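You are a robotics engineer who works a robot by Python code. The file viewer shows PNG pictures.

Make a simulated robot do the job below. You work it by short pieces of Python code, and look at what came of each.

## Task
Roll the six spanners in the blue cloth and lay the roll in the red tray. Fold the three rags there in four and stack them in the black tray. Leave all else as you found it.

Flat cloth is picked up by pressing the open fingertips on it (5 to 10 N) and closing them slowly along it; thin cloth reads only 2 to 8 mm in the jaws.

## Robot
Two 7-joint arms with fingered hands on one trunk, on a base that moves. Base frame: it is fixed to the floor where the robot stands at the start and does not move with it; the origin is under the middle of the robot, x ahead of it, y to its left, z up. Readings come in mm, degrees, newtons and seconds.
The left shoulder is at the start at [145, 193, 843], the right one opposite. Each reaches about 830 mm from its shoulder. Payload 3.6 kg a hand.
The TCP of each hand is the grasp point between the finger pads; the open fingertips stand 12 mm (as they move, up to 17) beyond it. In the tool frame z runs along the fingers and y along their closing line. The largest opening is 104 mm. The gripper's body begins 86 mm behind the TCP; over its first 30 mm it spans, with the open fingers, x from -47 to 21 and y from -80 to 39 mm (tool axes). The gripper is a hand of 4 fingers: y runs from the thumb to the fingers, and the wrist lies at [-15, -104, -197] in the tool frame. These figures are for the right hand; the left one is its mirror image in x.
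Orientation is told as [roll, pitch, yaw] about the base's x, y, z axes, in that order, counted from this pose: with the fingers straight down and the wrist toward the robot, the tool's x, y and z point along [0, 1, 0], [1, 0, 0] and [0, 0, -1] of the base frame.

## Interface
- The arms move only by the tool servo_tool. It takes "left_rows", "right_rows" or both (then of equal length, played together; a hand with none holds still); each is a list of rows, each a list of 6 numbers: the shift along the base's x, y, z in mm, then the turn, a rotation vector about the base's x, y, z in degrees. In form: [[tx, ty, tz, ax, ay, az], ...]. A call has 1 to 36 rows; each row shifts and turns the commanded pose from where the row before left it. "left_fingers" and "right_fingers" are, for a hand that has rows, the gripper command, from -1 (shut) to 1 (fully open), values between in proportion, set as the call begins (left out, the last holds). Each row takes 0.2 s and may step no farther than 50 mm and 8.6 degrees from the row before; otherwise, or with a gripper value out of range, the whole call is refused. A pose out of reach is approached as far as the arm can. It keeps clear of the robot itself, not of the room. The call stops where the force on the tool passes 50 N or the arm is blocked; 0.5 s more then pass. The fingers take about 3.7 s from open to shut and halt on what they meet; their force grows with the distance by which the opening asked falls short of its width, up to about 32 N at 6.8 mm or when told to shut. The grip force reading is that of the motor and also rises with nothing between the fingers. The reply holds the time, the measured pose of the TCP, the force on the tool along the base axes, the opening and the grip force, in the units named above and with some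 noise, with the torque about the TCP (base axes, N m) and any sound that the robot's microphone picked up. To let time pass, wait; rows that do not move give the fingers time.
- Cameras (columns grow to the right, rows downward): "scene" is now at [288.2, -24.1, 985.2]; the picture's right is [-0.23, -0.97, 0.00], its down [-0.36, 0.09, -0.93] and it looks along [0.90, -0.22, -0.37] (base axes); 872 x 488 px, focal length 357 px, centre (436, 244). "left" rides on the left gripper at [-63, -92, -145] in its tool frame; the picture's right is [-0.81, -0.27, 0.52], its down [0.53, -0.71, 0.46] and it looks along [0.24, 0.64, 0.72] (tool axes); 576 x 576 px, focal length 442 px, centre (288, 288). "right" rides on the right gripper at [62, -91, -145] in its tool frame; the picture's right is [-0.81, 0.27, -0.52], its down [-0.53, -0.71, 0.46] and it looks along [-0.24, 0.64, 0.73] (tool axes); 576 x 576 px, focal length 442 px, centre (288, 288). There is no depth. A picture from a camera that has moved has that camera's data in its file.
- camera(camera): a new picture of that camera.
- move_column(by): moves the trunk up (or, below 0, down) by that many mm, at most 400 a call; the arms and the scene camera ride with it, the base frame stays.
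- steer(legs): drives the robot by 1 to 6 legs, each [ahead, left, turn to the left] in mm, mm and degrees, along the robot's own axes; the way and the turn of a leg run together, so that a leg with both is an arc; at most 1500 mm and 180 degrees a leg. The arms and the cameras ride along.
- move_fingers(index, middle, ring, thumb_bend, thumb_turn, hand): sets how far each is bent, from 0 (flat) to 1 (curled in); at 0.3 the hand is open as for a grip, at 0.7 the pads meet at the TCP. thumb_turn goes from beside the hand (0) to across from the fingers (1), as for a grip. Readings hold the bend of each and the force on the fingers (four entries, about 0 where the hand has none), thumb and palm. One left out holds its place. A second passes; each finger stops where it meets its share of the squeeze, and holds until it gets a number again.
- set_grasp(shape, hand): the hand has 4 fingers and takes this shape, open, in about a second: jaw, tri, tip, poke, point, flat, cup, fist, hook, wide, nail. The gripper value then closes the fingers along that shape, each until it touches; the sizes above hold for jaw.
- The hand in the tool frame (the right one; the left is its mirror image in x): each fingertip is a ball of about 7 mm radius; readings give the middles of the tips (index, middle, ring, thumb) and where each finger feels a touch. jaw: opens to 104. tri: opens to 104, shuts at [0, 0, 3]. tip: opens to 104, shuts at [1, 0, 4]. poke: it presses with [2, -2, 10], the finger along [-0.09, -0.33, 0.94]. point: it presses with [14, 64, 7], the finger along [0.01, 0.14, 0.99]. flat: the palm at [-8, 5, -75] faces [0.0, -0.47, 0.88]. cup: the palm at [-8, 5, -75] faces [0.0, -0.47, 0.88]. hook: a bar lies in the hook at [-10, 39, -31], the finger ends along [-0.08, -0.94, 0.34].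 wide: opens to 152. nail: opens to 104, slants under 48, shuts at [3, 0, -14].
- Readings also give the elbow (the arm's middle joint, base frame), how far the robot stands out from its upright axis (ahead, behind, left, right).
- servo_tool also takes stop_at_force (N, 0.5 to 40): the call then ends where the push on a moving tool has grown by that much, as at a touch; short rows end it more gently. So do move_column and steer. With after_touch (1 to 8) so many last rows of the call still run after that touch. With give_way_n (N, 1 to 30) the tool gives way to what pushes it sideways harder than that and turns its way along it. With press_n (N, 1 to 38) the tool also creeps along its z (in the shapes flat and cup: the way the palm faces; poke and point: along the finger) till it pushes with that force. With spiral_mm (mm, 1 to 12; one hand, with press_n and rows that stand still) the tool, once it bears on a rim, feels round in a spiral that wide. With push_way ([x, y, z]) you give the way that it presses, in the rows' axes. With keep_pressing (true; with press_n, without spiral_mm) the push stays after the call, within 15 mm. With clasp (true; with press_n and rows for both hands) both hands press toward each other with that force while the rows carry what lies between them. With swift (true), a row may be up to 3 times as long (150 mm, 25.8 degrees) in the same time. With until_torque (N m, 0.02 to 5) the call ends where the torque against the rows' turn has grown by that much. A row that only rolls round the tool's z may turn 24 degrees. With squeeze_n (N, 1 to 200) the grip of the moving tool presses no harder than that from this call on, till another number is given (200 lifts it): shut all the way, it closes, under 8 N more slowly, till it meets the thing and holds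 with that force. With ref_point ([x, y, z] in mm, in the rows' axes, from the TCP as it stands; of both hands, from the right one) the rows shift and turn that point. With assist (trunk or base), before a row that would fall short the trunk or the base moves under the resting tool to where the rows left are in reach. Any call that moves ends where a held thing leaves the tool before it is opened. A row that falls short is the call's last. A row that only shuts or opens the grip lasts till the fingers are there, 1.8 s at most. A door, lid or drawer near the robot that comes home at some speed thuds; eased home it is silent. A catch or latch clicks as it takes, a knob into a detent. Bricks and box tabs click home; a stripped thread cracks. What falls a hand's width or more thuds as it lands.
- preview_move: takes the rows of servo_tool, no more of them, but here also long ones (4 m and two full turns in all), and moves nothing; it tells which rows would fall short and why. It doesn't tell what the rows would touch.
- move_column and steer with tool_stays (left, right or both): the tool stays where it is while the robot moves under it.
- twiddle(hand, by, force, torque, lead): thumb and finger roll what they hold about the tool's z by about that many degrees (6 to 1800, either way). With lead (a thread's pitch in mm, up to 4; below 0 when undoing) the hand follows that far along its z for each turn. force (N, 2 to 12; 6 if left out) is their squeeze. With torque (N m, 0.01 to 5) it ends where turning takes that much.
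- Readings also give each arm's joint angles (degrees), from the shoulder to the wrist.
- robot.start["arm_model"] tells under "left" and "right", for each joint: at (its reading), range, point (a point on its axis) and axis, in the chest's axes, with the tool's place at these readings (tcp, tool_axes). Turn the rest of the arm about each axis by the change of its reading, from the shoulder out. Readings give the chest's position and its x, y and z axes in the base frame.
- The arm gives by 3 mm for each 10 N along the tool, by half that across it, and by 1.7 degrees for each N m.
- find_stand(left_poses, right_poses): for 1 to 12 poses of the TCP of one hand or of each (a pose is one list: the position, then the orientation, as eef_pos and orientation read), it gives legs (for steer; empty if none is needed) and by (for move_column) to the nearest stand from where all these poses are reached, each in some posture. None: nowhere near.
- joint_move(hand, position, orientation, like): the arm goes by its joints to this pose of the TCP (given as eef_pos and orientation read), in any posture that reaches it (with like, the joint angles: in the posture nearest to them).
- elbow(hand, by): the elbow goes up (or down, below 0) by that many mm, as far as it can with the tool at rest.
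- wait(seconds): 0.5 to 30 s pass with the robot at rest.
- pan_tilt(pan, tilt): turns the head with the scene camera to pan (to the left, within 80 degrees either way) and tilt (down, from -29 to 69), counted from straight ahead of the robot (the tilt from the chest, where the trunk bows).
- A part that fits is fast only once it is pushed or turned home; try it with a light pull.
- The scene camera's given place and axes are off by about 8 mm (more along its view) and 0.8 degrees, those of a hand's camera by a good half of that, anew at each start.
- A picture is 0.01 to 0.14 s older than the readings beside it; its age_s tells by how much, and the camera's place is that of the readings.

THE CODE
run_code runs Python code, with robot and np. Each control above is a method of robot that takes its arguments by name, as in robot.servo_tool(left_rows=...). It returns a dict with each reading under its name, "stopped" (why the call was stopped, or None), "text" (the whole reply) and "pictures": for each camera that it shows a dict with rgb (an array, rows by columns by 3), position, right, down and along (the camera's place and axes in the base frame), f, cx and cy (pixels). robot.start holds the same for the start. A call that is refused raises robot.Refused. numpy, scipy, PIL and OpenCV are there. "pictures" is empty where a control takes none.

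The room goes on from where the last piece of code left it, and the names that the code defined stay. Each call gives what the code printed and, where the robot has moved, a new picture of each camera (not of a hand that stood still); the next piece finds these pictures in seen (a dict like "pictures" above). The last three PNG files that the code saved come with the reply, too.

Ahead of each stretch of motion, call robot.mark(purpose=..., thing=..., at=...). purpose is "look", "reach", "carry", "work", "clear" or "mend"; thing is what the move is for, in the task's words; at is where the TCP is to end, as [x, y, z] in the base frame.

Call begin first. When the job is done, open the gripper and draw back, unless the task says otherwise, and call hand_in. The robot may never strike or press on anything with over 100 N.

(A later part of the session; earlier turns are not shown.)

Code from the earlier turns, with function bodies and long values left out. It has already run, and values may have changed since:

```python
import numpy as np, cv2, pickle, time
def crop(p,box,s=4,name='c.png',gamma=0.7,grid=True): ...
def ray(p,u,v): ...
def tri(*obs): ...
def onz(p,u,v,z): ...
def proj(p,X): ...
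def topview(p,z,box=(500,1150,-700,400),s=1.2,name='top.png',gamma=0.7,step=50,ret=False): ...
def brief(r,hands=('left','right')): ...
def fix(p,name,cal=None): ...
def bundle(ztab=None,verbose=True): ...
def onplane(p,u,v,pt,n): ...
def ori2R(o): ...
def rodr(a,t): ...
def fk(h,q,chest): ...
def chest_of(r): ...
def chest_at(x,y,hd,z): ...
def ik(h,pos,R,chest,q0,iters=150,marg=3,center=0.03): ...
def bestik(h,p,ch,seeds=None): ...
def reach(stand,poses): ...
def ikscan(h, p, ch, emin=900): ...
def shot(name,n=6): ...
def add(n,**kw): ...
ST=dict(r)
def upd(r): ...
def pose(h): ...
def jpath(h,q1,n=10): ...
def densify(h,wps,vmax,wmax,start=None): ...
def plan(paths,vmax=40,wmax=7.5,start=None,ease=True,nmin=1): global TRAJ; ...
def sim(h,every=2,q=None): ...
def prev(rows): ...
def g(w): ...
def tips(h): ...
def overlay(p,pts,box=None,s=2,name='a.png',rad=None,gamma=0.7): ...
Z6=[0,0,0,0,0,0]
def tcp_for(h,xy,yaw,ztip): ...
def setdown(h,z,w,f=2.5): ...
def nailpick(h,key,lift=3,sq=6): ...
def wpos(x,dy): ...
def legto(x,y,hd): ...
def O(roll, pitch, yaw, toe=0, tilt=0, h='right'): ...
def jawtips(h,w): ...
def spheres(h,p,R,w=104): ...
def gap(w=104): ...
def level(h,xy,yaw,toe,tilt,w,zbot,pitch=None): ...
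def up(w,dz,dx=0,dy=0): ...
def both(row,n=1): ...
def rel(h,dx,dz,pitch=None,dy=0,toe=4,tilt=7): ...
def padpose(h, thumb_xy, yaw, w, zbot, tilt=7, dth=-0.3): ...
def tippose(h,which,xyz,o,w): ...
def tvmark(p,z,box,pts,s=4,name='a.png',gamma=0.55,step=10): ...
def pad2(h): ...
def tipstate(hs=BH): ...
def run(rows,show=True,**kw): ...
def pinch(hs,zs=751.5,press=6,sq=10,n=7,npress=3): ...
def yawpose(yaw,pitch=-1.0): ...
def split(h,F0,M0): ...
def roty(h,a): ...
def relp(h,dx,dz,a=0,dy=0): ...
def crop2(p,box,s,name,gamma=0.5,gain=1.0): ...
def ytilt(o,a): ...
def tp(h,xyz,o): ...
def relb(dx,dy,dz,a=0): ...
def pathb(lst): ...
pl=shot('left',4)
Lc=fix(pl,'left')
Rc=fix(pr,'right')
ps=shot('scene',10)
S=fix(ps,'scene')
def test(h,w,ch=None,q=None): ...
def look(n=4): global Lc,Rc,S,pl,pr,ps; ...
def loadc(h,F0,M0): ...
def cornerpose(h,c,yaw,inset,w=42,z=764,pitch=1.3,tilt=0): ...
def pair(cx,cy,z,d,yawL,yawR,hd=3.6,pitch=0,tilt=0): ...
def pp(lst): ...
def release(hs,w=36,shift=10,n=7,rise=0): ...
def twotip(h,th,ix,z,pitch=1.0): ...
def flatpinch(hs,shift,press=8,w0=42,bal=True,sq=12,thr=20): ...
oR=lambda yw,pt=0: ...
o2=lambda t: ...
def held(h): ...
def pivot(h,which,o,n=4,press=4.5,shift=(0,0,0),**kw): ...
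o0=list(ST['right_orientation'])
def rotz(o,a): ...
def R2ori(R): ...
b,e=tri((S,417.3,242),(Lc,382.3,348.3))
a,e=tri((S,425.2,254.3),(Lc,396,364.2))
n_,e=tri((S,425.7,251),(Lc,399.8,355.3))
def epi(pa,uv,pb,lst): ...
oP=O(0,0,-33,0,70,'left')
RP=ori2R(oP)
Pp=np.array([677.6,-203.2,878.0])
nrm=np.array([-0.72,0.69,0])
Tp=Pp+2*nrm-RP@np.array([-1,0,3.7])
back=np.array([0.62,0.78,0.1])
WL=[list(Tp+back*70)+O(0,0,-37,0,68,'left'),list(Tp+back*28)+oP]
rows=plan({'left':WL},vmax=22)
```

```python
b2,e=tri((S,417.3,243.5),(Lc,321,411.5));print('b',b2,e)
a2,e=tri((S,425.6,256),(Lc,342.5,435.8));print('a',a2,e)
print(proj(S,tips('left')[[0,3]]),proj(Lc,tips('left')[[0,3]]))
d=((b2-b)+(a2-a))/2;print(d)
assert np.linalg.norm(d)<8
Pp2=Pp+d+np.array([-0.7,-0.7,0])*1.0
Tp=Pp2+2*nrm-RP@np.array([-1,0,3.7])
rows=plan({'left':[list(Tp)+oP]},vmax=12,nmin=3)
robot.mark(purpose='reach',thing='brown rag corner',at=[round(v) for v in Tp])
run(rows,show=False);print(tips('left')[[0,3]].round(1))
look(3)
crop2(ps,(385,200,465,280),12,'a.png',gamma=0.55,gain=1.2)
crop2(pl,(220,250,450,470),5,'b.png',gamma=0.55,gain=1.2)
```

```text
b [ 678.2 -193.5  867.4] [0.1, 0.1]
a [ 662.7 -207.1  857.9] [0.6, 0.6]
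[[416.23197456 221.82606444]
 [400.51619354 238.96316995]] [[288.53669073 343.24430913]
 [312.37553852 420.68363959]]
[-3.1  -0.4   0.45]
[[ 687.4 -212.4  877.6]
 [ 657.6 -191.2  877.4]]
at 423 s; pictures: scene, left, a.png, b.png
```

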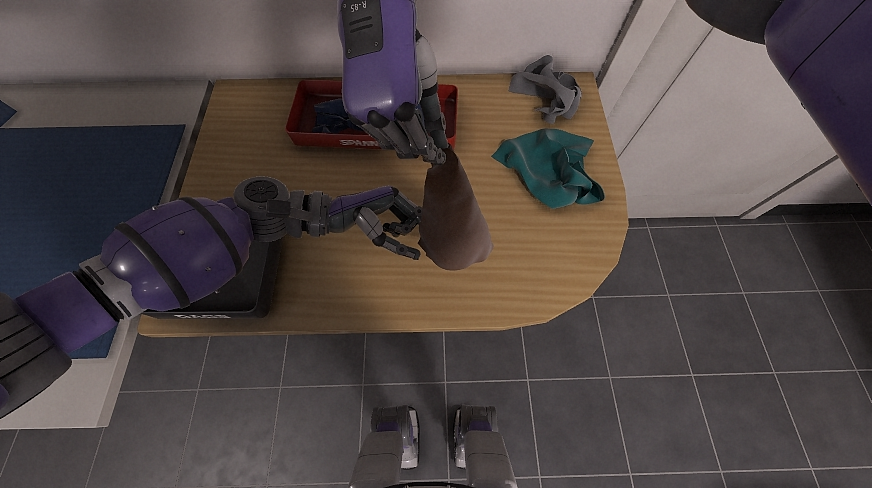

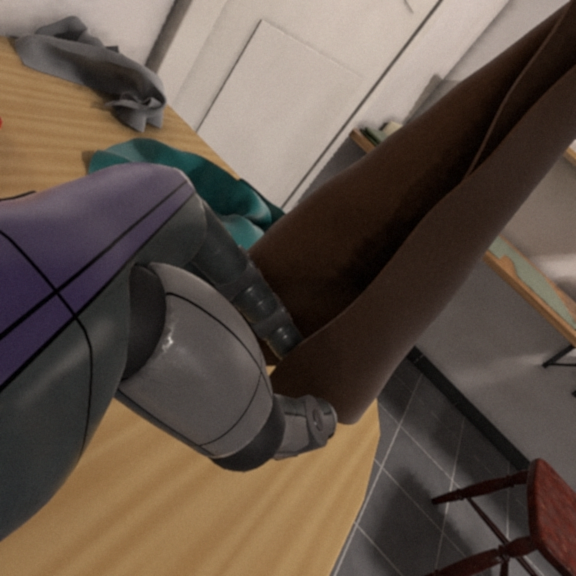

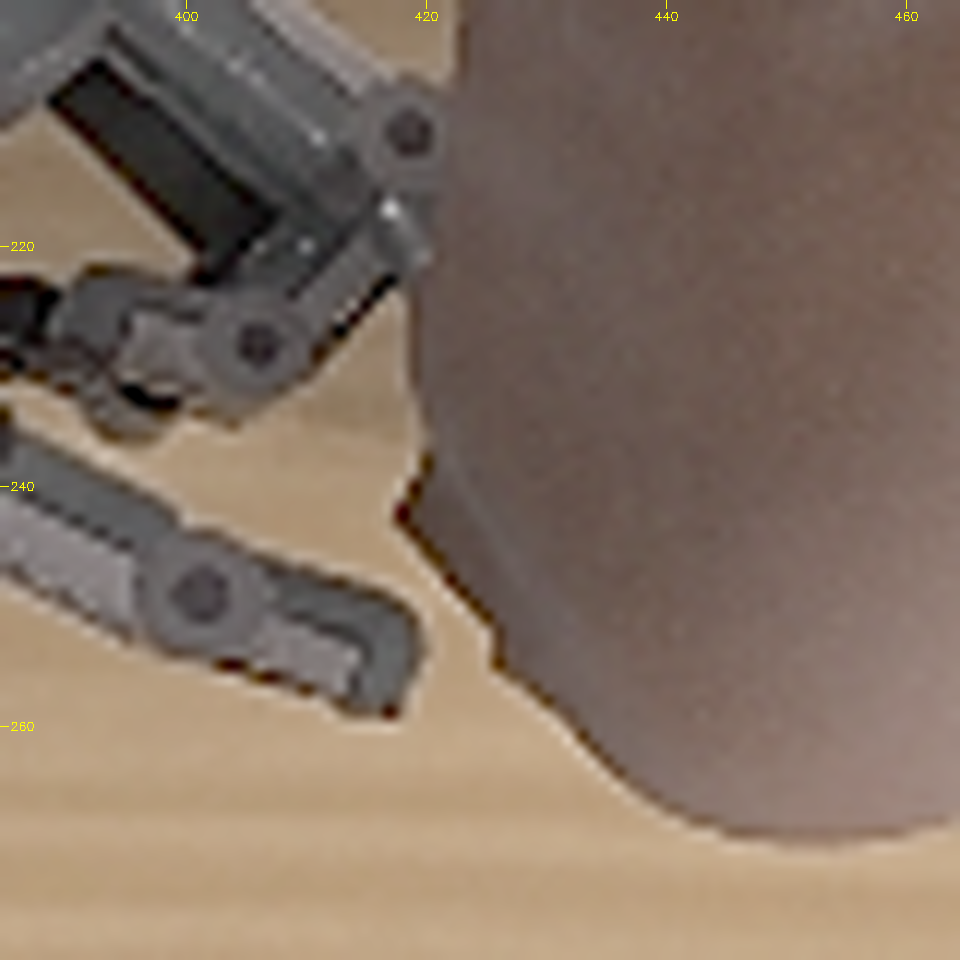

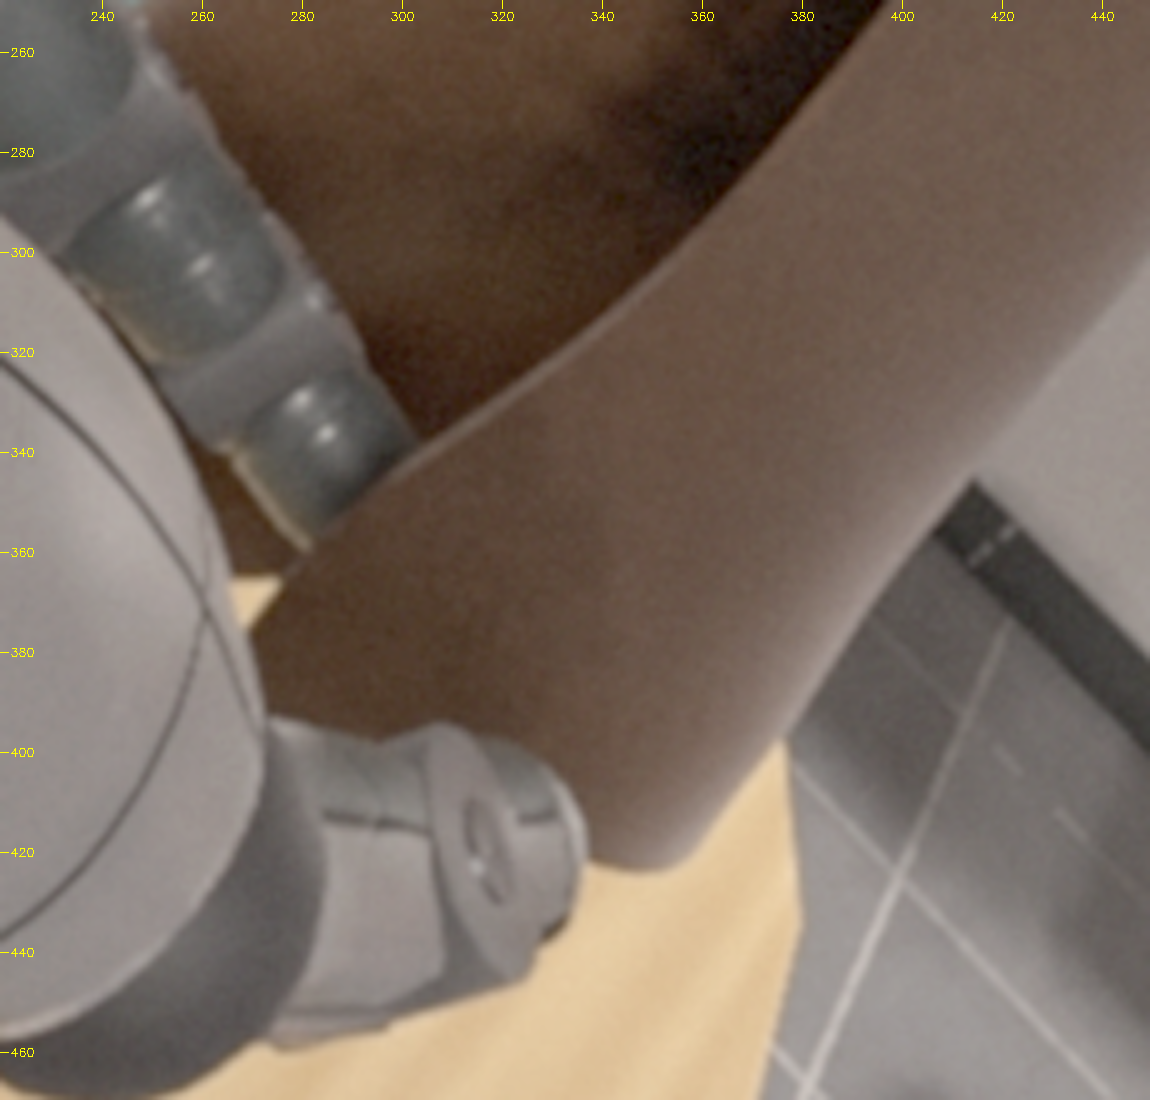

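```python
robot.mark(purpose='work',thing='brown rag corner',at=[round(v) for v in Tp])
run({'left_rows':[Z6]},left_fingers=-1,squeeze_n=12,show=False);tipstate(['left'])
print(held('left'),ST['left_finger_force'] if 'left_finger_force' in ST else [k for k in ST if 'left' in k])
pL=pose('left')[0]
WL=[list(pL+[10,55,22])+O(0,0,-28,0,58,'left')]
WR=[[688,-235,1070]+rotz(o0,138)]
rows=plan({'left':WL,'right':WR},vmax=16)
gap(10)
robot.mark(purpose='work',thing='brown rag',at=[round(v) for v in WL[0][:3]])
run(rows);tipstate()
look(1)
crop2(ps,(345,130,505,290),6,'a.png',gamma=0.55,gain=1.2)
```

```text
left w 0.0 gf 4.3 d 12.6 [-1.9  4.4  3.8] [ 1.1 -7.8  5. ] z [879.3 876. ] F [-0.7, -1.0, 1.0]
False ['left_eef_pos', 'left_orientation', 'left_wrist_force', 'left_moment', 'left_width', 'left_grasp_force', 'left_shape', 'left_bend', 'left_finger forces', 'left_fingertips', 'left_joint angles', 'left_elbow', 'trunk travel left (down, up)', "left joints allow a turn about the tool's z of", 'left_mean force', 'left_touch', 'stopped in row 3 (left hand)', 'stopped in row 4 (left hand)', 'stopped in row 2 (left hand)']
min gap between hands 138 mm at row 5, end 138
stopped: None clock 425.6
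  left pos [684.0, -144.1, 900.9] ori [-58.0, 0.0, -27.7] F [-0.6, -1.0, 0.5] w 0.0 gf 11.8 ff [0.0, 0.0, 0.1, 0.0, 0.1, 0.1] q [37.2, 53.5, -59.5, 97.8, 125.5, -35.8, -20.6]
  right pos [688.1, -235.9, 1070.5] ori [22.0, -0.1, 160.2] F [-0.4, 0.8, -0.2] w 5.2 gf 11.5 ff [0.0, 0.0, 0.0, 0.0, 0.0, 0.1] q [98.8, 14.3, -92.2, 82.8, 125.6, -103.4, -77.1]
   left w 0.0 gf 11.8 d 9.6 [-1.9  4.4  3.8] [ 1.1 -4.7  3.9] z [900.5 897.9] F [-0.6, -1.0, 0.5]
   right w 5.2 gf 11.5 d 13.8 [2.2 5.4 2.7] [ 0.  -8.2  2.3] z [1068.8 1068.4] F [-0.4, 0.8, -0.2]
at 426 s; pictures: scene, right, left, a.png
```

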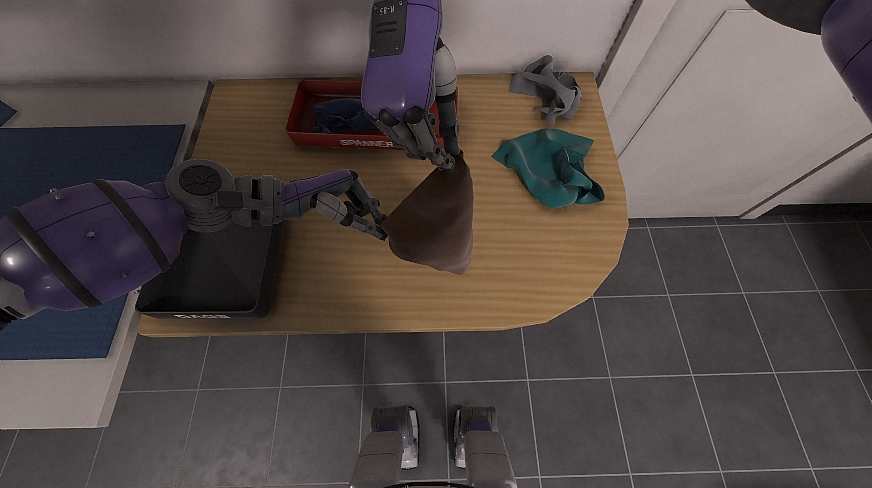

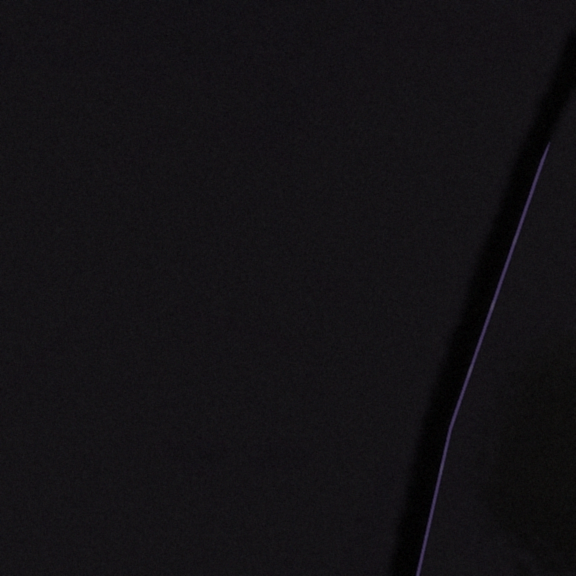

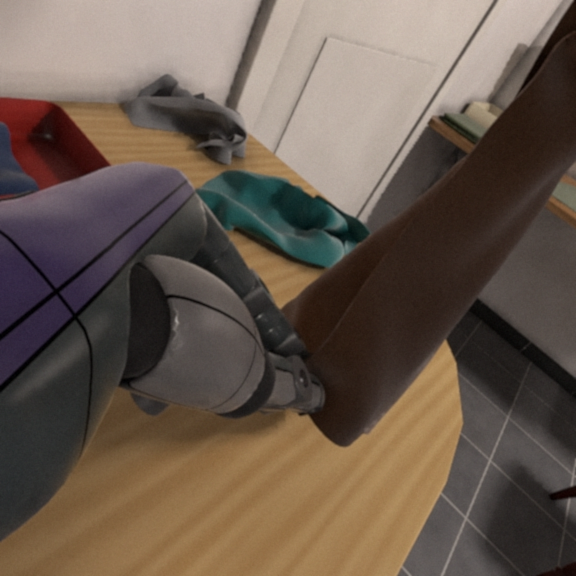

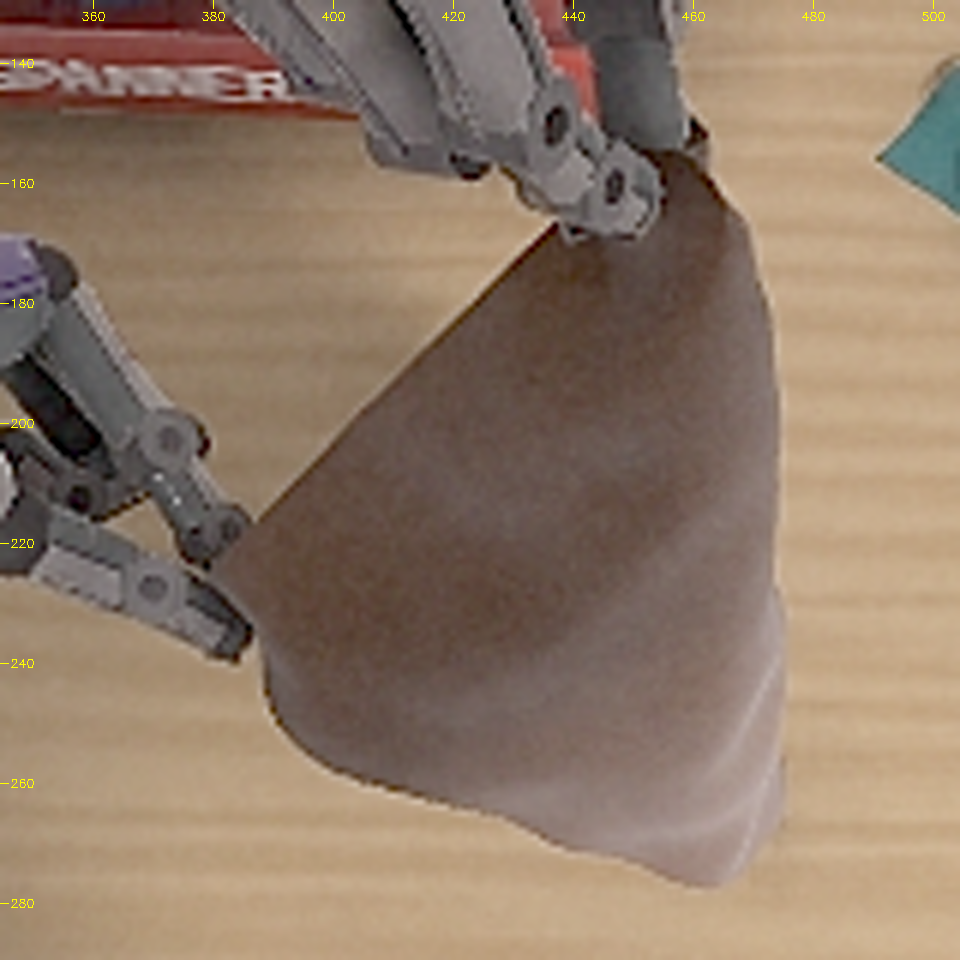

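```python
WL=[[672,-108,942]+O(0,0,-28,0,47,'left'),[655,-88,985]+O(0,0,-30,0,38,'left'),[640,-80,1018]+O(0,0,-32,0,32,'left')]
WR=[[680,-250,1058]+O(0,0,140,0,15),[665,-260,1040]+O(0,0,120,0,8),[652,-263,1024]+O(0,0,100,0,0)]
rows=plan({'left':WL,'right':WR},vmax=16,wmax=6)
gap(10);prev(rows);sim('left',4);sim('right',4)
print(np.linalg.norm(TRAJ['left'][0]-TRAJ['right'][0],axis=1).round())
```

```text
min gap between hands 109 mm at row 8, end 110
preview: 11 rows: every row is in reach
left fingertips at the last pose, as now bent (base frame): [[642.0, -85.0, 1016.0], [659.0, -46.0, 1063.0], [666.0, -30.0, 1061.0], [636.0, -79.0, 1014.0]]
right fingertips at the last pose, as now bent (base frame): [[649.0, -257.0, 1021.0], [661.0, -263.0, 1082.0], [677.0, -262.0, 1090.0], [653.0, -270.0, 1022.0]]
4 tcp [ 671. -107.  944.] e0 [ 39.  66. -58. 113. 109. -33.  -5.] wr [ 651.   78. 1069.] el [ 430.  239. 1162.]
8 tcp [651. -85. 994.] e0 [ 43.  76. -56. 127.  97. -35.   9.] wr [ 627.   79. 1144.] el [ 412.  261. 1213.]
11 tcp [ 640.  -80. 1018.] e0 [ 46.  80. -54. 133.  93. -37.  14.] wr [ 614.   75. 1177.] el [ 404.  266. 1234.]
4 tcp [ 679. -251. 1057.] e0 [ 95.  29. -88.  97. 123. -87. -64.] wr [ 800. -270. 1244.] el [ 681. -534. 1254.]
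8 tcp [ 661. -261. 1036.] e0 [ 89.  45. -85. 117. 108. -66. -44.] wr [ 737. -340. 1231.] el [ 635. -611. 1235.]
11 tcp [ 652. -263. 1024.] e0 [ 85.  53. -85. 130.  91. -55. -25.] wr [ 685. -363. 1221.] el [ 606. -642. 1229.]
[193. 191. 188. 185. 183. 182. 181. 181. 181. 182. 183. 183.]
at 429 s; pictures: scene
```

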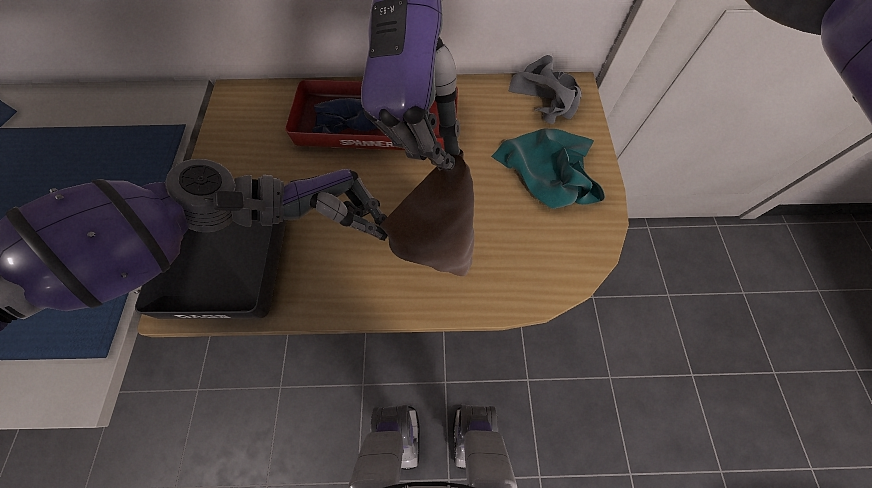

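```python
robot.mark(purpose='work',thing='brown rag',at=[640,-80,1018])
run(rows);tipstate()
look(1)
crop2(ps,(310,140,520,350),5,'a.png',gamma=0.55,gain=1.2)
```

```text
stopped: None clock 431.7
  left pos [640.3, -80.7, 1018.1] ori [-32.1, 0.1, -31.9] F [-0.5, -0.5, -0.1] w 0.0 gf 12.3 ff [0.0, 0.0, 0.1, 0.1, 0.0, 0.1] q [52.5, 80.3, -61.8, 132.6, 93.1, -36.0, 14.1]
  right pos [651.9, -262.2, 1023.9] ori [0.0, 0.0, 99.9] F [-0.1, -0.1, -0.2] w 5.2 gf 11.8 ff [0.0, 0.1, 0.1, 0.0, 0.0, 0.0] q [94.1, 52.6, -95.0, 129.5, 93.0, -49.7, -24.7]
   left w 0.0 gf 12.3 d 10.5 [-1.   5.6  4.5] [ 1.1 -4.7  3.9] z [1014.8 1014.2] F [-0.5, -0.5, -0.1]
   right w 5.2 gf 11.8 d 13.8 [2.2 5.4 2.7] [ 0.  -8.2  2.3] z [1021.2 1021.6] F [-0.1, -0.1, -0.2]
at 432 s; pictures: scene, right, left, a.png
```

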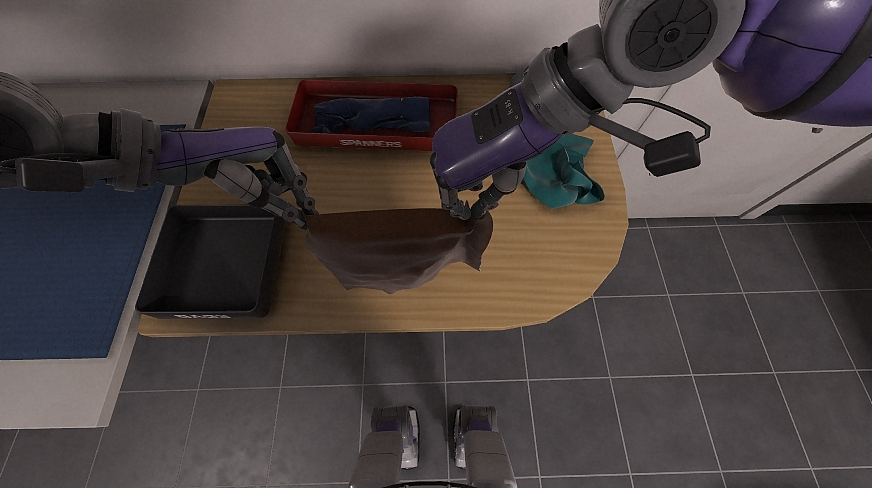

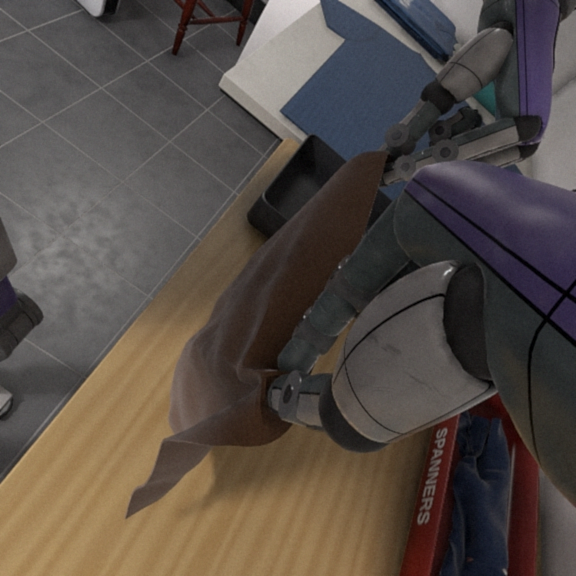

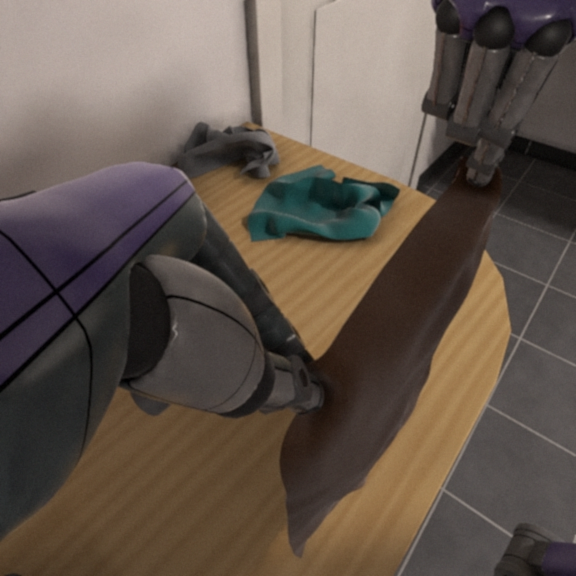

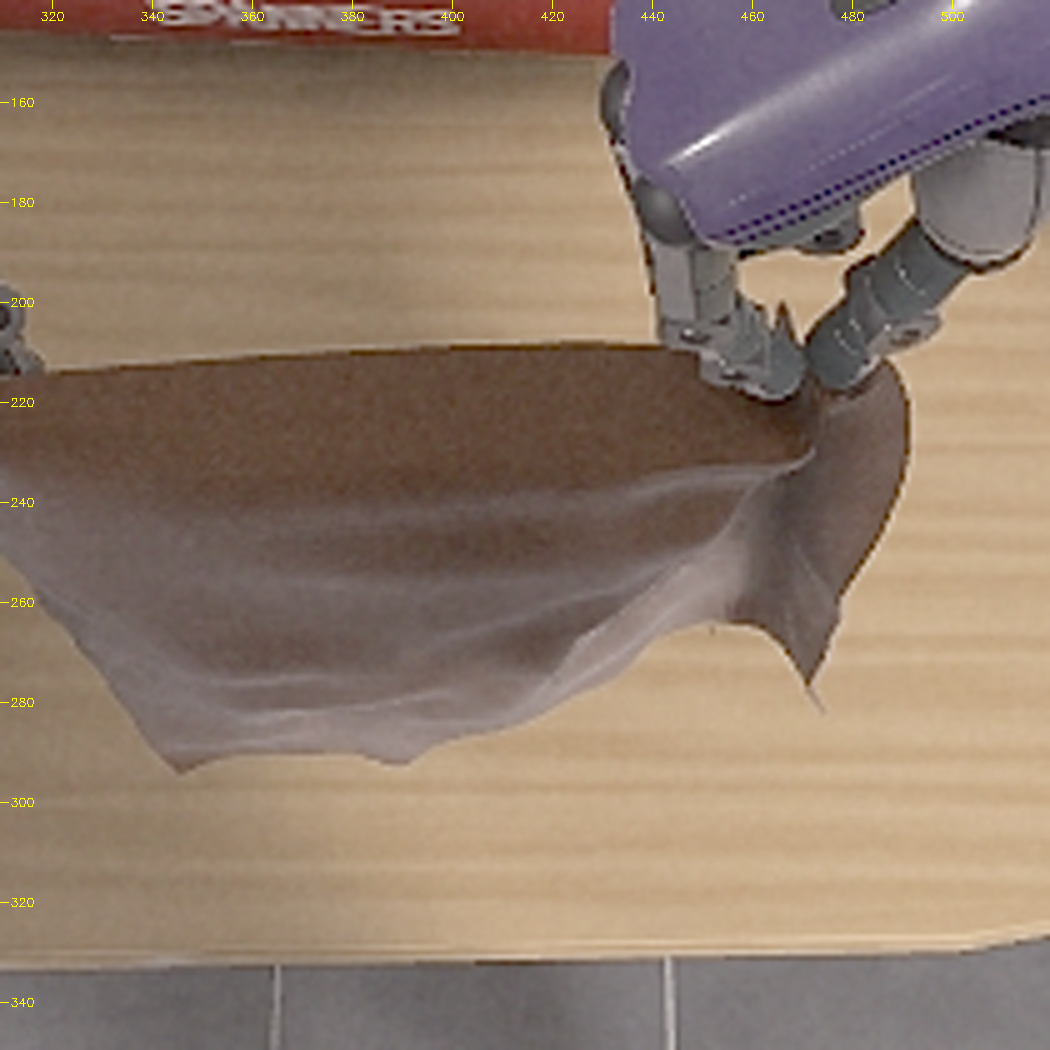

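```python
def both(x,z,oL,oR,d=186,yc=None,zr=0):
    yc=-171+0.063*(x-646) if yc is None else yc
    return {'left':[x-0.063*d/2,yc+d/2,z]+oL,'right':[x+0.063*d/2,yc-d/2,z+zr]+oR}
W=pp([both(650,990,O(0,0,-28,0,30,'left'),O(0,0,98,0,-3),zr=4),
      both(700,935,O(0,2,-20,0,26,'left'),O(0,0,97,0,-8),zr=3),
      both(770,865,O(0,5,-12,0,20,'left'),O(0,0,95,0,-12),zr=2),
      both(835,800,O(0,8,-5,0,14,'left'),O(0,0.3,94,0,-15)),
      both(868,770,O(0,8,-2,0,10,'left'),O(0,0.5,94,0,-15),d=188)])
rows=plan(W,vmax=20,wmax=6)
gap(10);prev(rows);sim('left',6);sim('right',6)
```

```text
min gap between hands 109 mm at row 0, end 119
preview: 18 rows: every row is in reach
left fingertips at the last pose, as now bent (base frame): [[867.0, -64.0, 765.0], [869.0, -44.0, 826.0], [867.0, -27.0, 831.0], [857.0, -62.0, 766.0]]
right fingertips at the last pose, as now bent (base frame): [[873.0, -245.0, 766.0], [868.0, -253.0, 828.0], [881.0, -254.0, 840.0], [875.0, -259.0, 768.0]]
6 tcp [698. -74. 931.] e0 [ 48.  68. -65. 122.  61. -35.  38.] wr [ 639.   52. 1106.] el [ 438.  246. 1183.]
12 tcp [783. -69. 846.] e0 [ 49.  50. -66.  99.  49. -42.  43.] wr [ 712.   21. 1038.] el [ 493.  191. 1120.]
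18 tcp [862. -63. 770.] e0 [ 54.  31. -67.  69.  42. -42.  40.] wr [787. -11. 974.] el [ 549.  111. 1086.]
6 tcp [ 710. -260.  934.] e0 [ 78.  49. -92. 117.  77. -43. -31.] wr [ 709. -366. 1131.] el [ 607. -629. 1196.]
12 tcp [ 795. -255.  847.] e0 [ 68.  39. -86.  91.  81. -37. -51.] wr [ 774. -361. 1043.] el [ 615. -582. 1141.]
18 tcp [ 874. -251.  770.] e0 [ 61.  20. -74.  53.  95. -40. -85.] wr [ 845. -356.  965.] el [ 623. -492. 1093.]
at 435 s; pictures: scene
```

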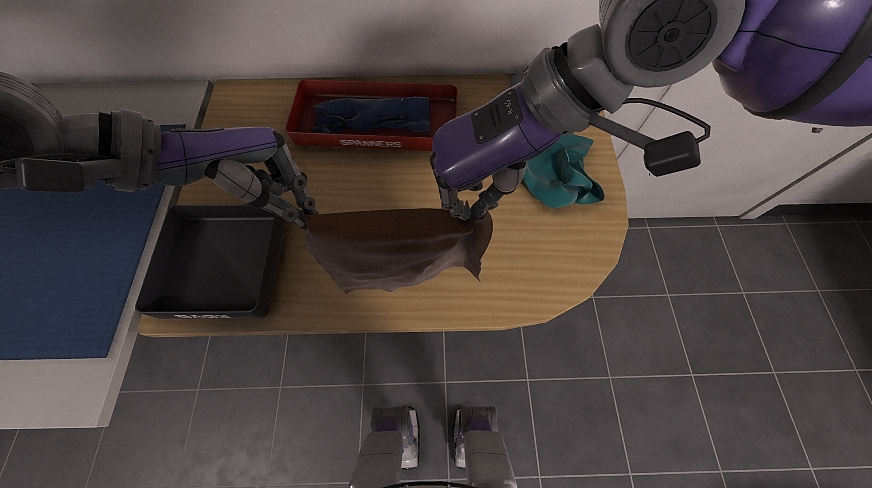

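```python
robot.mark(purpose='work',thing='brown rag',at=[862,-63,770])
run(rows);tipstate()
look(4)
topview(S,752,box=(560,960,-380,40),s=2.6,name='a.png',gamma=0.55,step=20)
```

```text
stopped: None clock 439.3
  left pos [862.4, -63.0, 769.4] ori [-10.1, 8.3, -2.2] F [-0.8, -0.1, 0.0] w 0.0 gf 12.2 ff [0.0, 0.1, 0.0, 0.0, 0.0, 0.0] q [55.3, 31.5, -70.0, 68.7, 43.8, -40.7, 41.3]
  right pos [873.5, -251.2, 769.2] ori [-15.0, 0.7, 94.0] F [0.2, 0.0, -0.5] w 5.2 gf 11.7 ff [0.0, 0.0, 0.0, 0.0, 0.0, 0.1] q [66.2, 21.4, -87.4, 53.0, 106.8, -34.3, -86.5]
   left w 0.0 gf 12.2 d 10.5 [-1.   5.6  4.5] [ 1.1 -4.7  3.9] z [764.4 766.1] F [-0.8, -0.1, 0.0]
   right w 5.2 gf 11.7 d 13.8 [2.2 5.4 2.7] [ 0.  -8.2  2.3] z [766.  767.1] F [0.2, 0.0, -0.5]
at 440 s; pictures: scene, right, left, a.png
```

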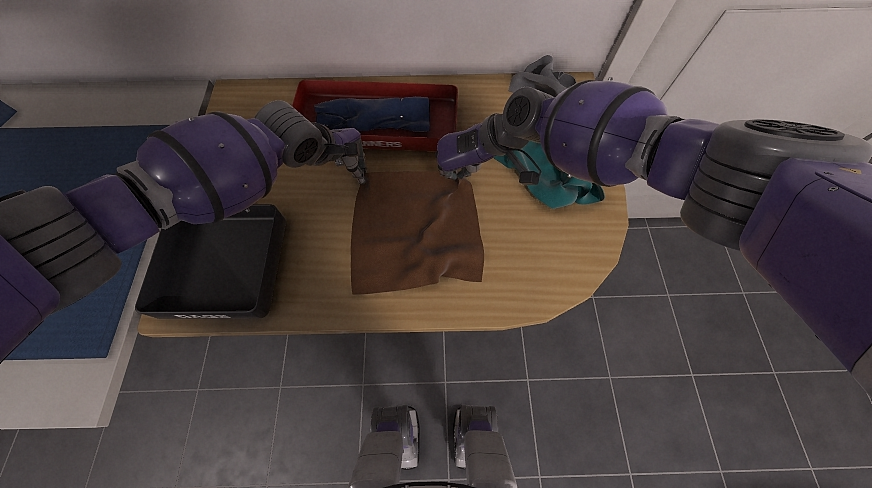

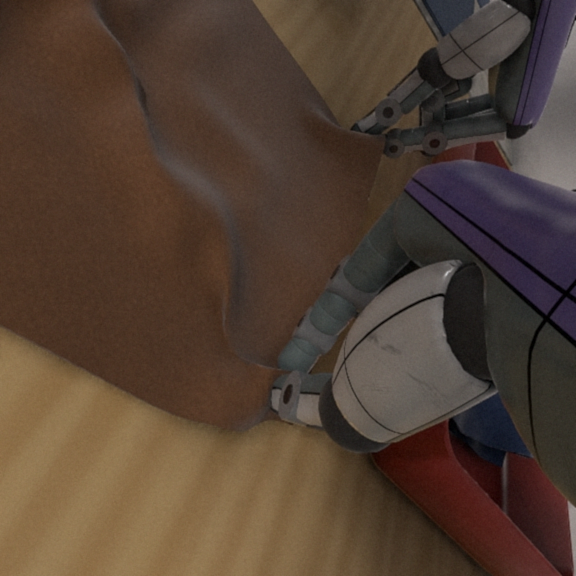

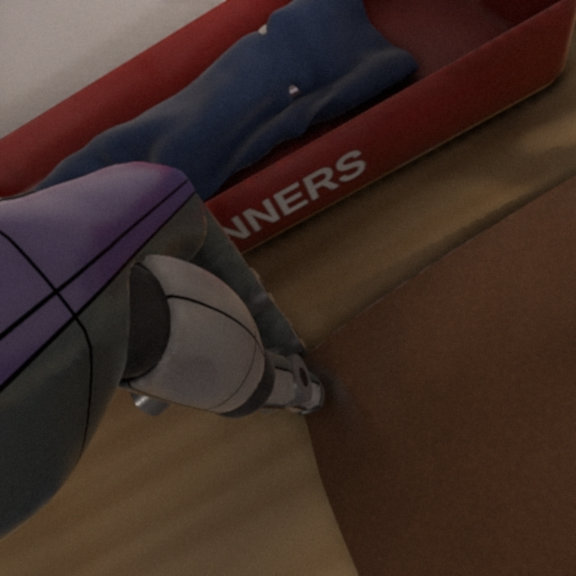

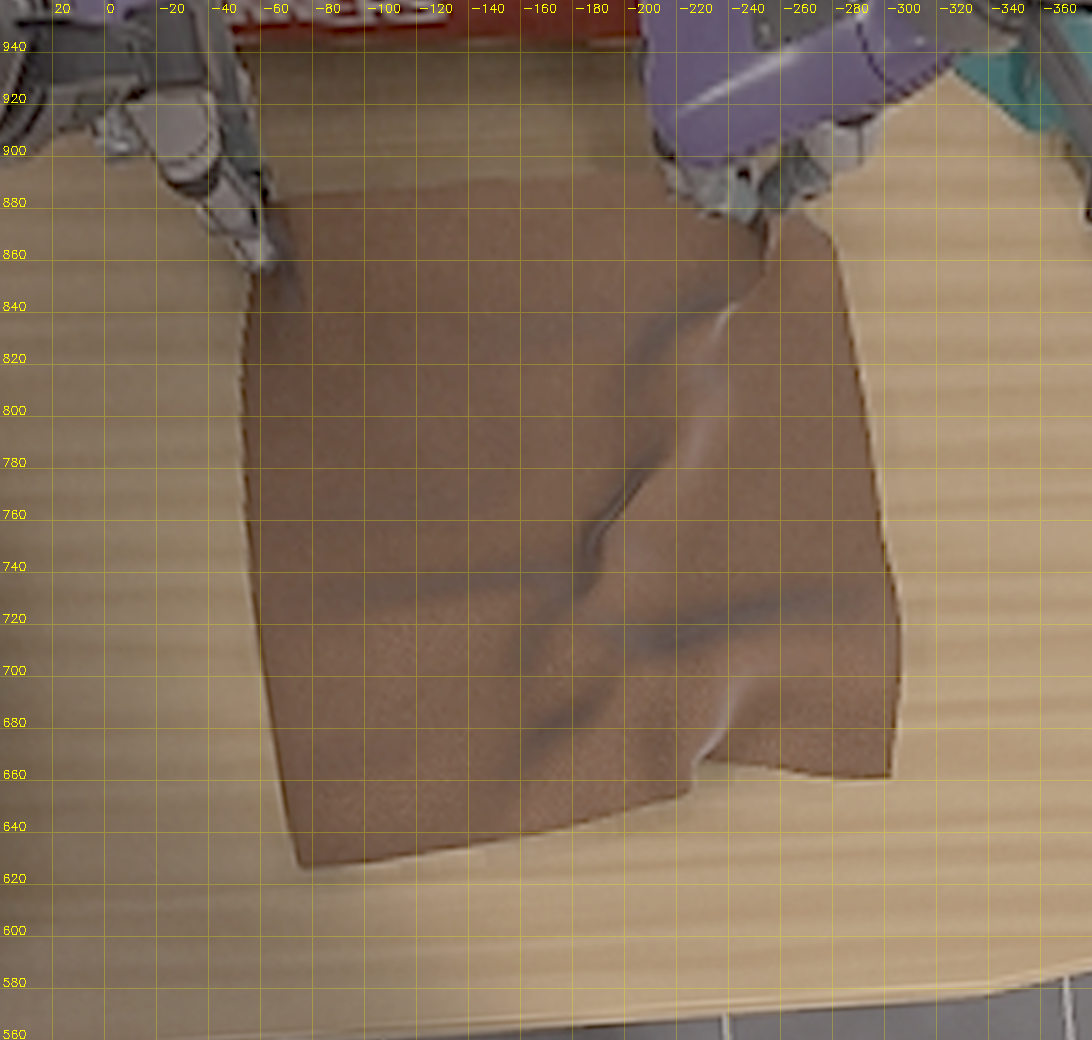

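```python
robot.mark(purpose='work',thing='brown rag',at=[876,-274,762])
run({'right_rows':[[0,0,-4,0,0,0],Z6,Z6]},press_n=3.2,show=False);tipstate(['right'])
y=pose('right')[1][:,1].copy();y[2]=0;y/=np.linalg.norm(y)
n=8
run({'right_rows':[list(-y*25/n)+[0,0,0]]*n},press_n=3.2,right_fingers=g(44),show=False);tipstate(['right']);print(tips('right')[[0,3]].round(1))
look(3)
topview(S,752,box=(560,960,-380,40),s=2.6,name='a.png',gamma=0.55,step=20)
```

```text
right w 5.2 gf 12.1 d 13.8 [2.2 5.4 2.7] [ 0.  -8.2  2.3] z [759.5 760.6] F [0.2, 0.0, 1.4]
   right w 40.3 gf 0.0 d 60.4 [-0.6 28.8  4.1] [ -0.3 -31.6   3.4] z [758.  759.2] F [0.3, -2.4, 5.1]
[[ 877.4 -247.3  758. ]
 [ 881.  -307.6  759.2]]
at 445 s; pictures: scene, right, a.png
```

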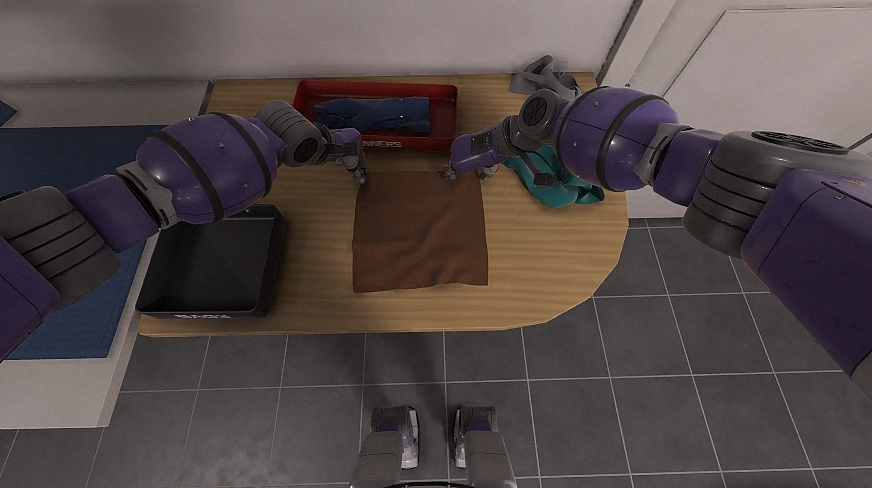

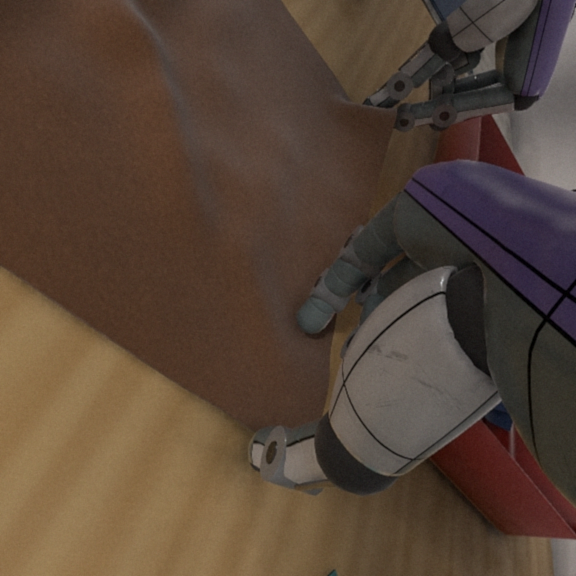

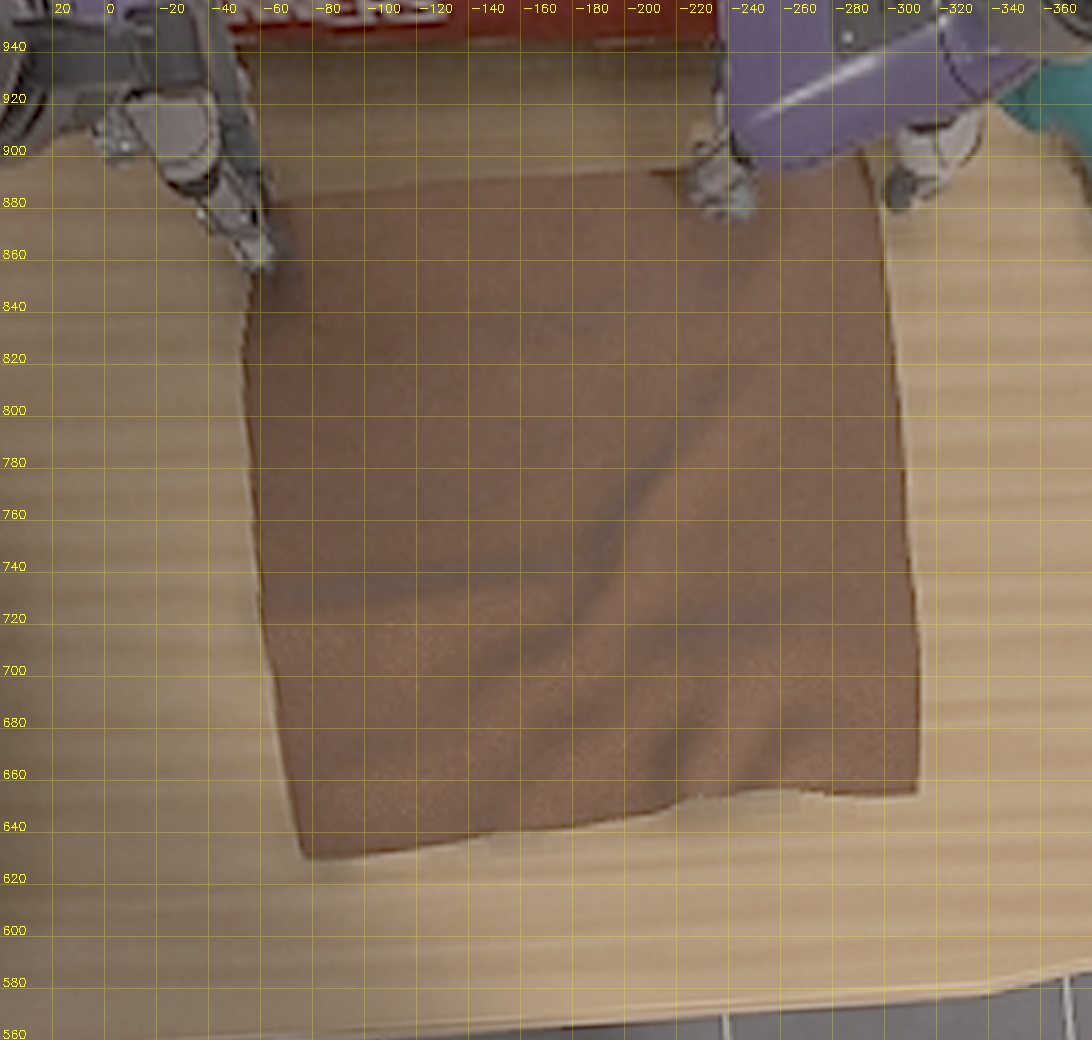

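```python
w=42
TL=tippose('left','mid',[756.5,-86,790],O(0,0.0,5,0,10,'left'),w)
TR=tippose('right','mid',[773.5,-279,790],O(0,0.6,5,0,10,'right'),w)
pL=pose('left')[0];pR=pose('right')[0];oL=list(ST['left_orientation']);oR=list(ST['right_orientation'])
WL=[list(pL+[1,0,3])+oL,list(pL+[2,2,16])+oL,list(pL+[-25,-3,45])+O(0,5,0,0,10,'left'),up(TL,18,25),TL]
WR=[list(pR+[0,0,10])+oR,list(pR+[-8,0,30])+O(0,0.5,82,0,-11),list(pR+[-40,0,50])+O(0,0.5,55,0,-3),up(TR,18,22)[:3]+O(0,0.5,25,0,6),TR]
rows=plan({'left':WL,'right':WR},vmax=22,wmax=7.3)
gap(44);prev(rows);print(np.array(rows['left_rows'])[:,:3].round(0).tolist())
```

```text
min gap between hands 81 mm at row 14, end 81
preview: 14 rows: every row is in reach
left fingertips at the last pose, as now bent (base frame): [[762.0, -86.0, 790.0], [753.0, -66.0, 850.0], [749.0, -49.0, 854.0], [752.0, -85.0, 789.0]]
right fingertips at the last pose, as now bent (base frame): [[802.0, -276.0, 787.0], [771.0, -297.0, 836.0], [770.0, -314.0, 841.0], [743.0, -282.0, 789.0]]
[[1.0, 0.0, 3.0], [1.0, 1.0, 8.0], [-0.0, 1.0, 8.0], [-4.0, -1.0, 10.0], [-8.0, -1.0, 9.0], [-10.0, -2.0, 6.0], [-10.0, -3.0, 1.0], [-13.0, -5.0, -0.0], [-14.0, -6.0, -1.0], [-14.0, -5.0, -1.0], [-11.0, -1.0, -2.0], [-10.0, 0.0, -5.0], [-9.0, 0.0, -8.0], [-4.0, 0.0, -4.0]]
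at 448 s; pictures: scene
```

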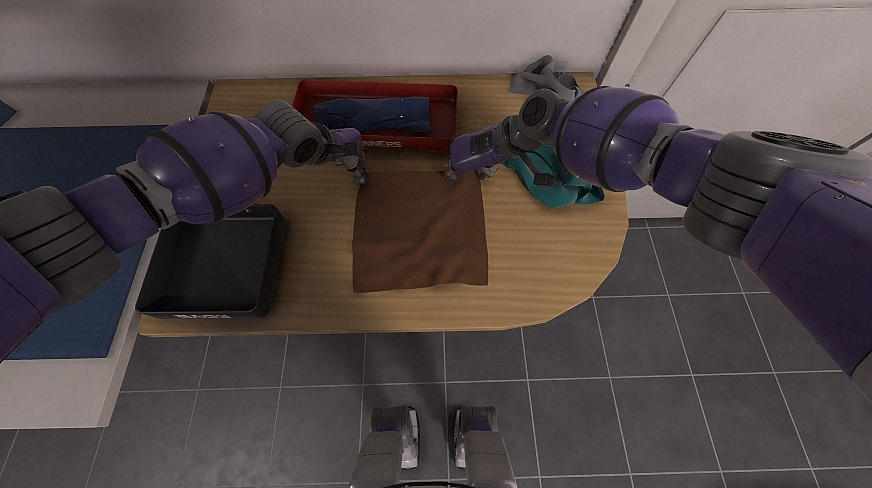

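```python
rows={'left_rows':[Z6]*2+rows['left_rows'],'right_rows':rows['right_rows']+[Z6]*2}
robot.mark(purpose='reach',thing='brown rag middle line',at=[round(v) for v in TL[:3]])
run(rows,left_fingers=g(42));tipstate()
look(4)
topview(S,752,box=(560,960,-380,40),s=2.6,name='a.png',gamma=0.55,step=20)
topview(Lc,752,box=(600,920,-340,-20),s=3,name='b.png',gamma=0.55,step=20)
topview(Rc,752,box=(600,920,-340,-20),s=3,name='c.png',gamma=0.55,step=20)
```

```text
stopped: None clock 451.5
  left pos [757.3, -84.3, 793.3] ori [-9.9, -0.2, 4.9] F [-0.5, 0.0, 0.2] w 42.6 gf 0.0 ff [0.0, 0.0, 0.1, 0.0, 0.1, 0.0] q [36.5, 43.1, -64.9, 103.8, 7.3, -52.5, 75.0]
  right pos [773.4, -279.2, 791.8] ori [10.1, 0.5, 4.9] F [-0.1, -0.1, -0.4] w 43.7 gf 0.0 ff [0.0, 0.0, 0.0, 0.0, 0.0, 0.0] q [42.7, 37.0, -71.9, 100.8, 7.7, -55.1, 77.0]
   left w 42.6 gf 0.0 d 57.1 [-0.4 28.2  3.8] [  0.3 -28.9   3.8] z [789.7 789.4] F [-0.5, 0.0, 0.2]
   right w 43.7 gf 0.0 d 59.8 [-0.6 28.8  4.1] [  0.1 -31.    3.3] z [787.4 788.8] F [-0.1, -0.1, -0.4]
at 451 s; pictures: scene, right, left, a.png, b.png, c.png
```

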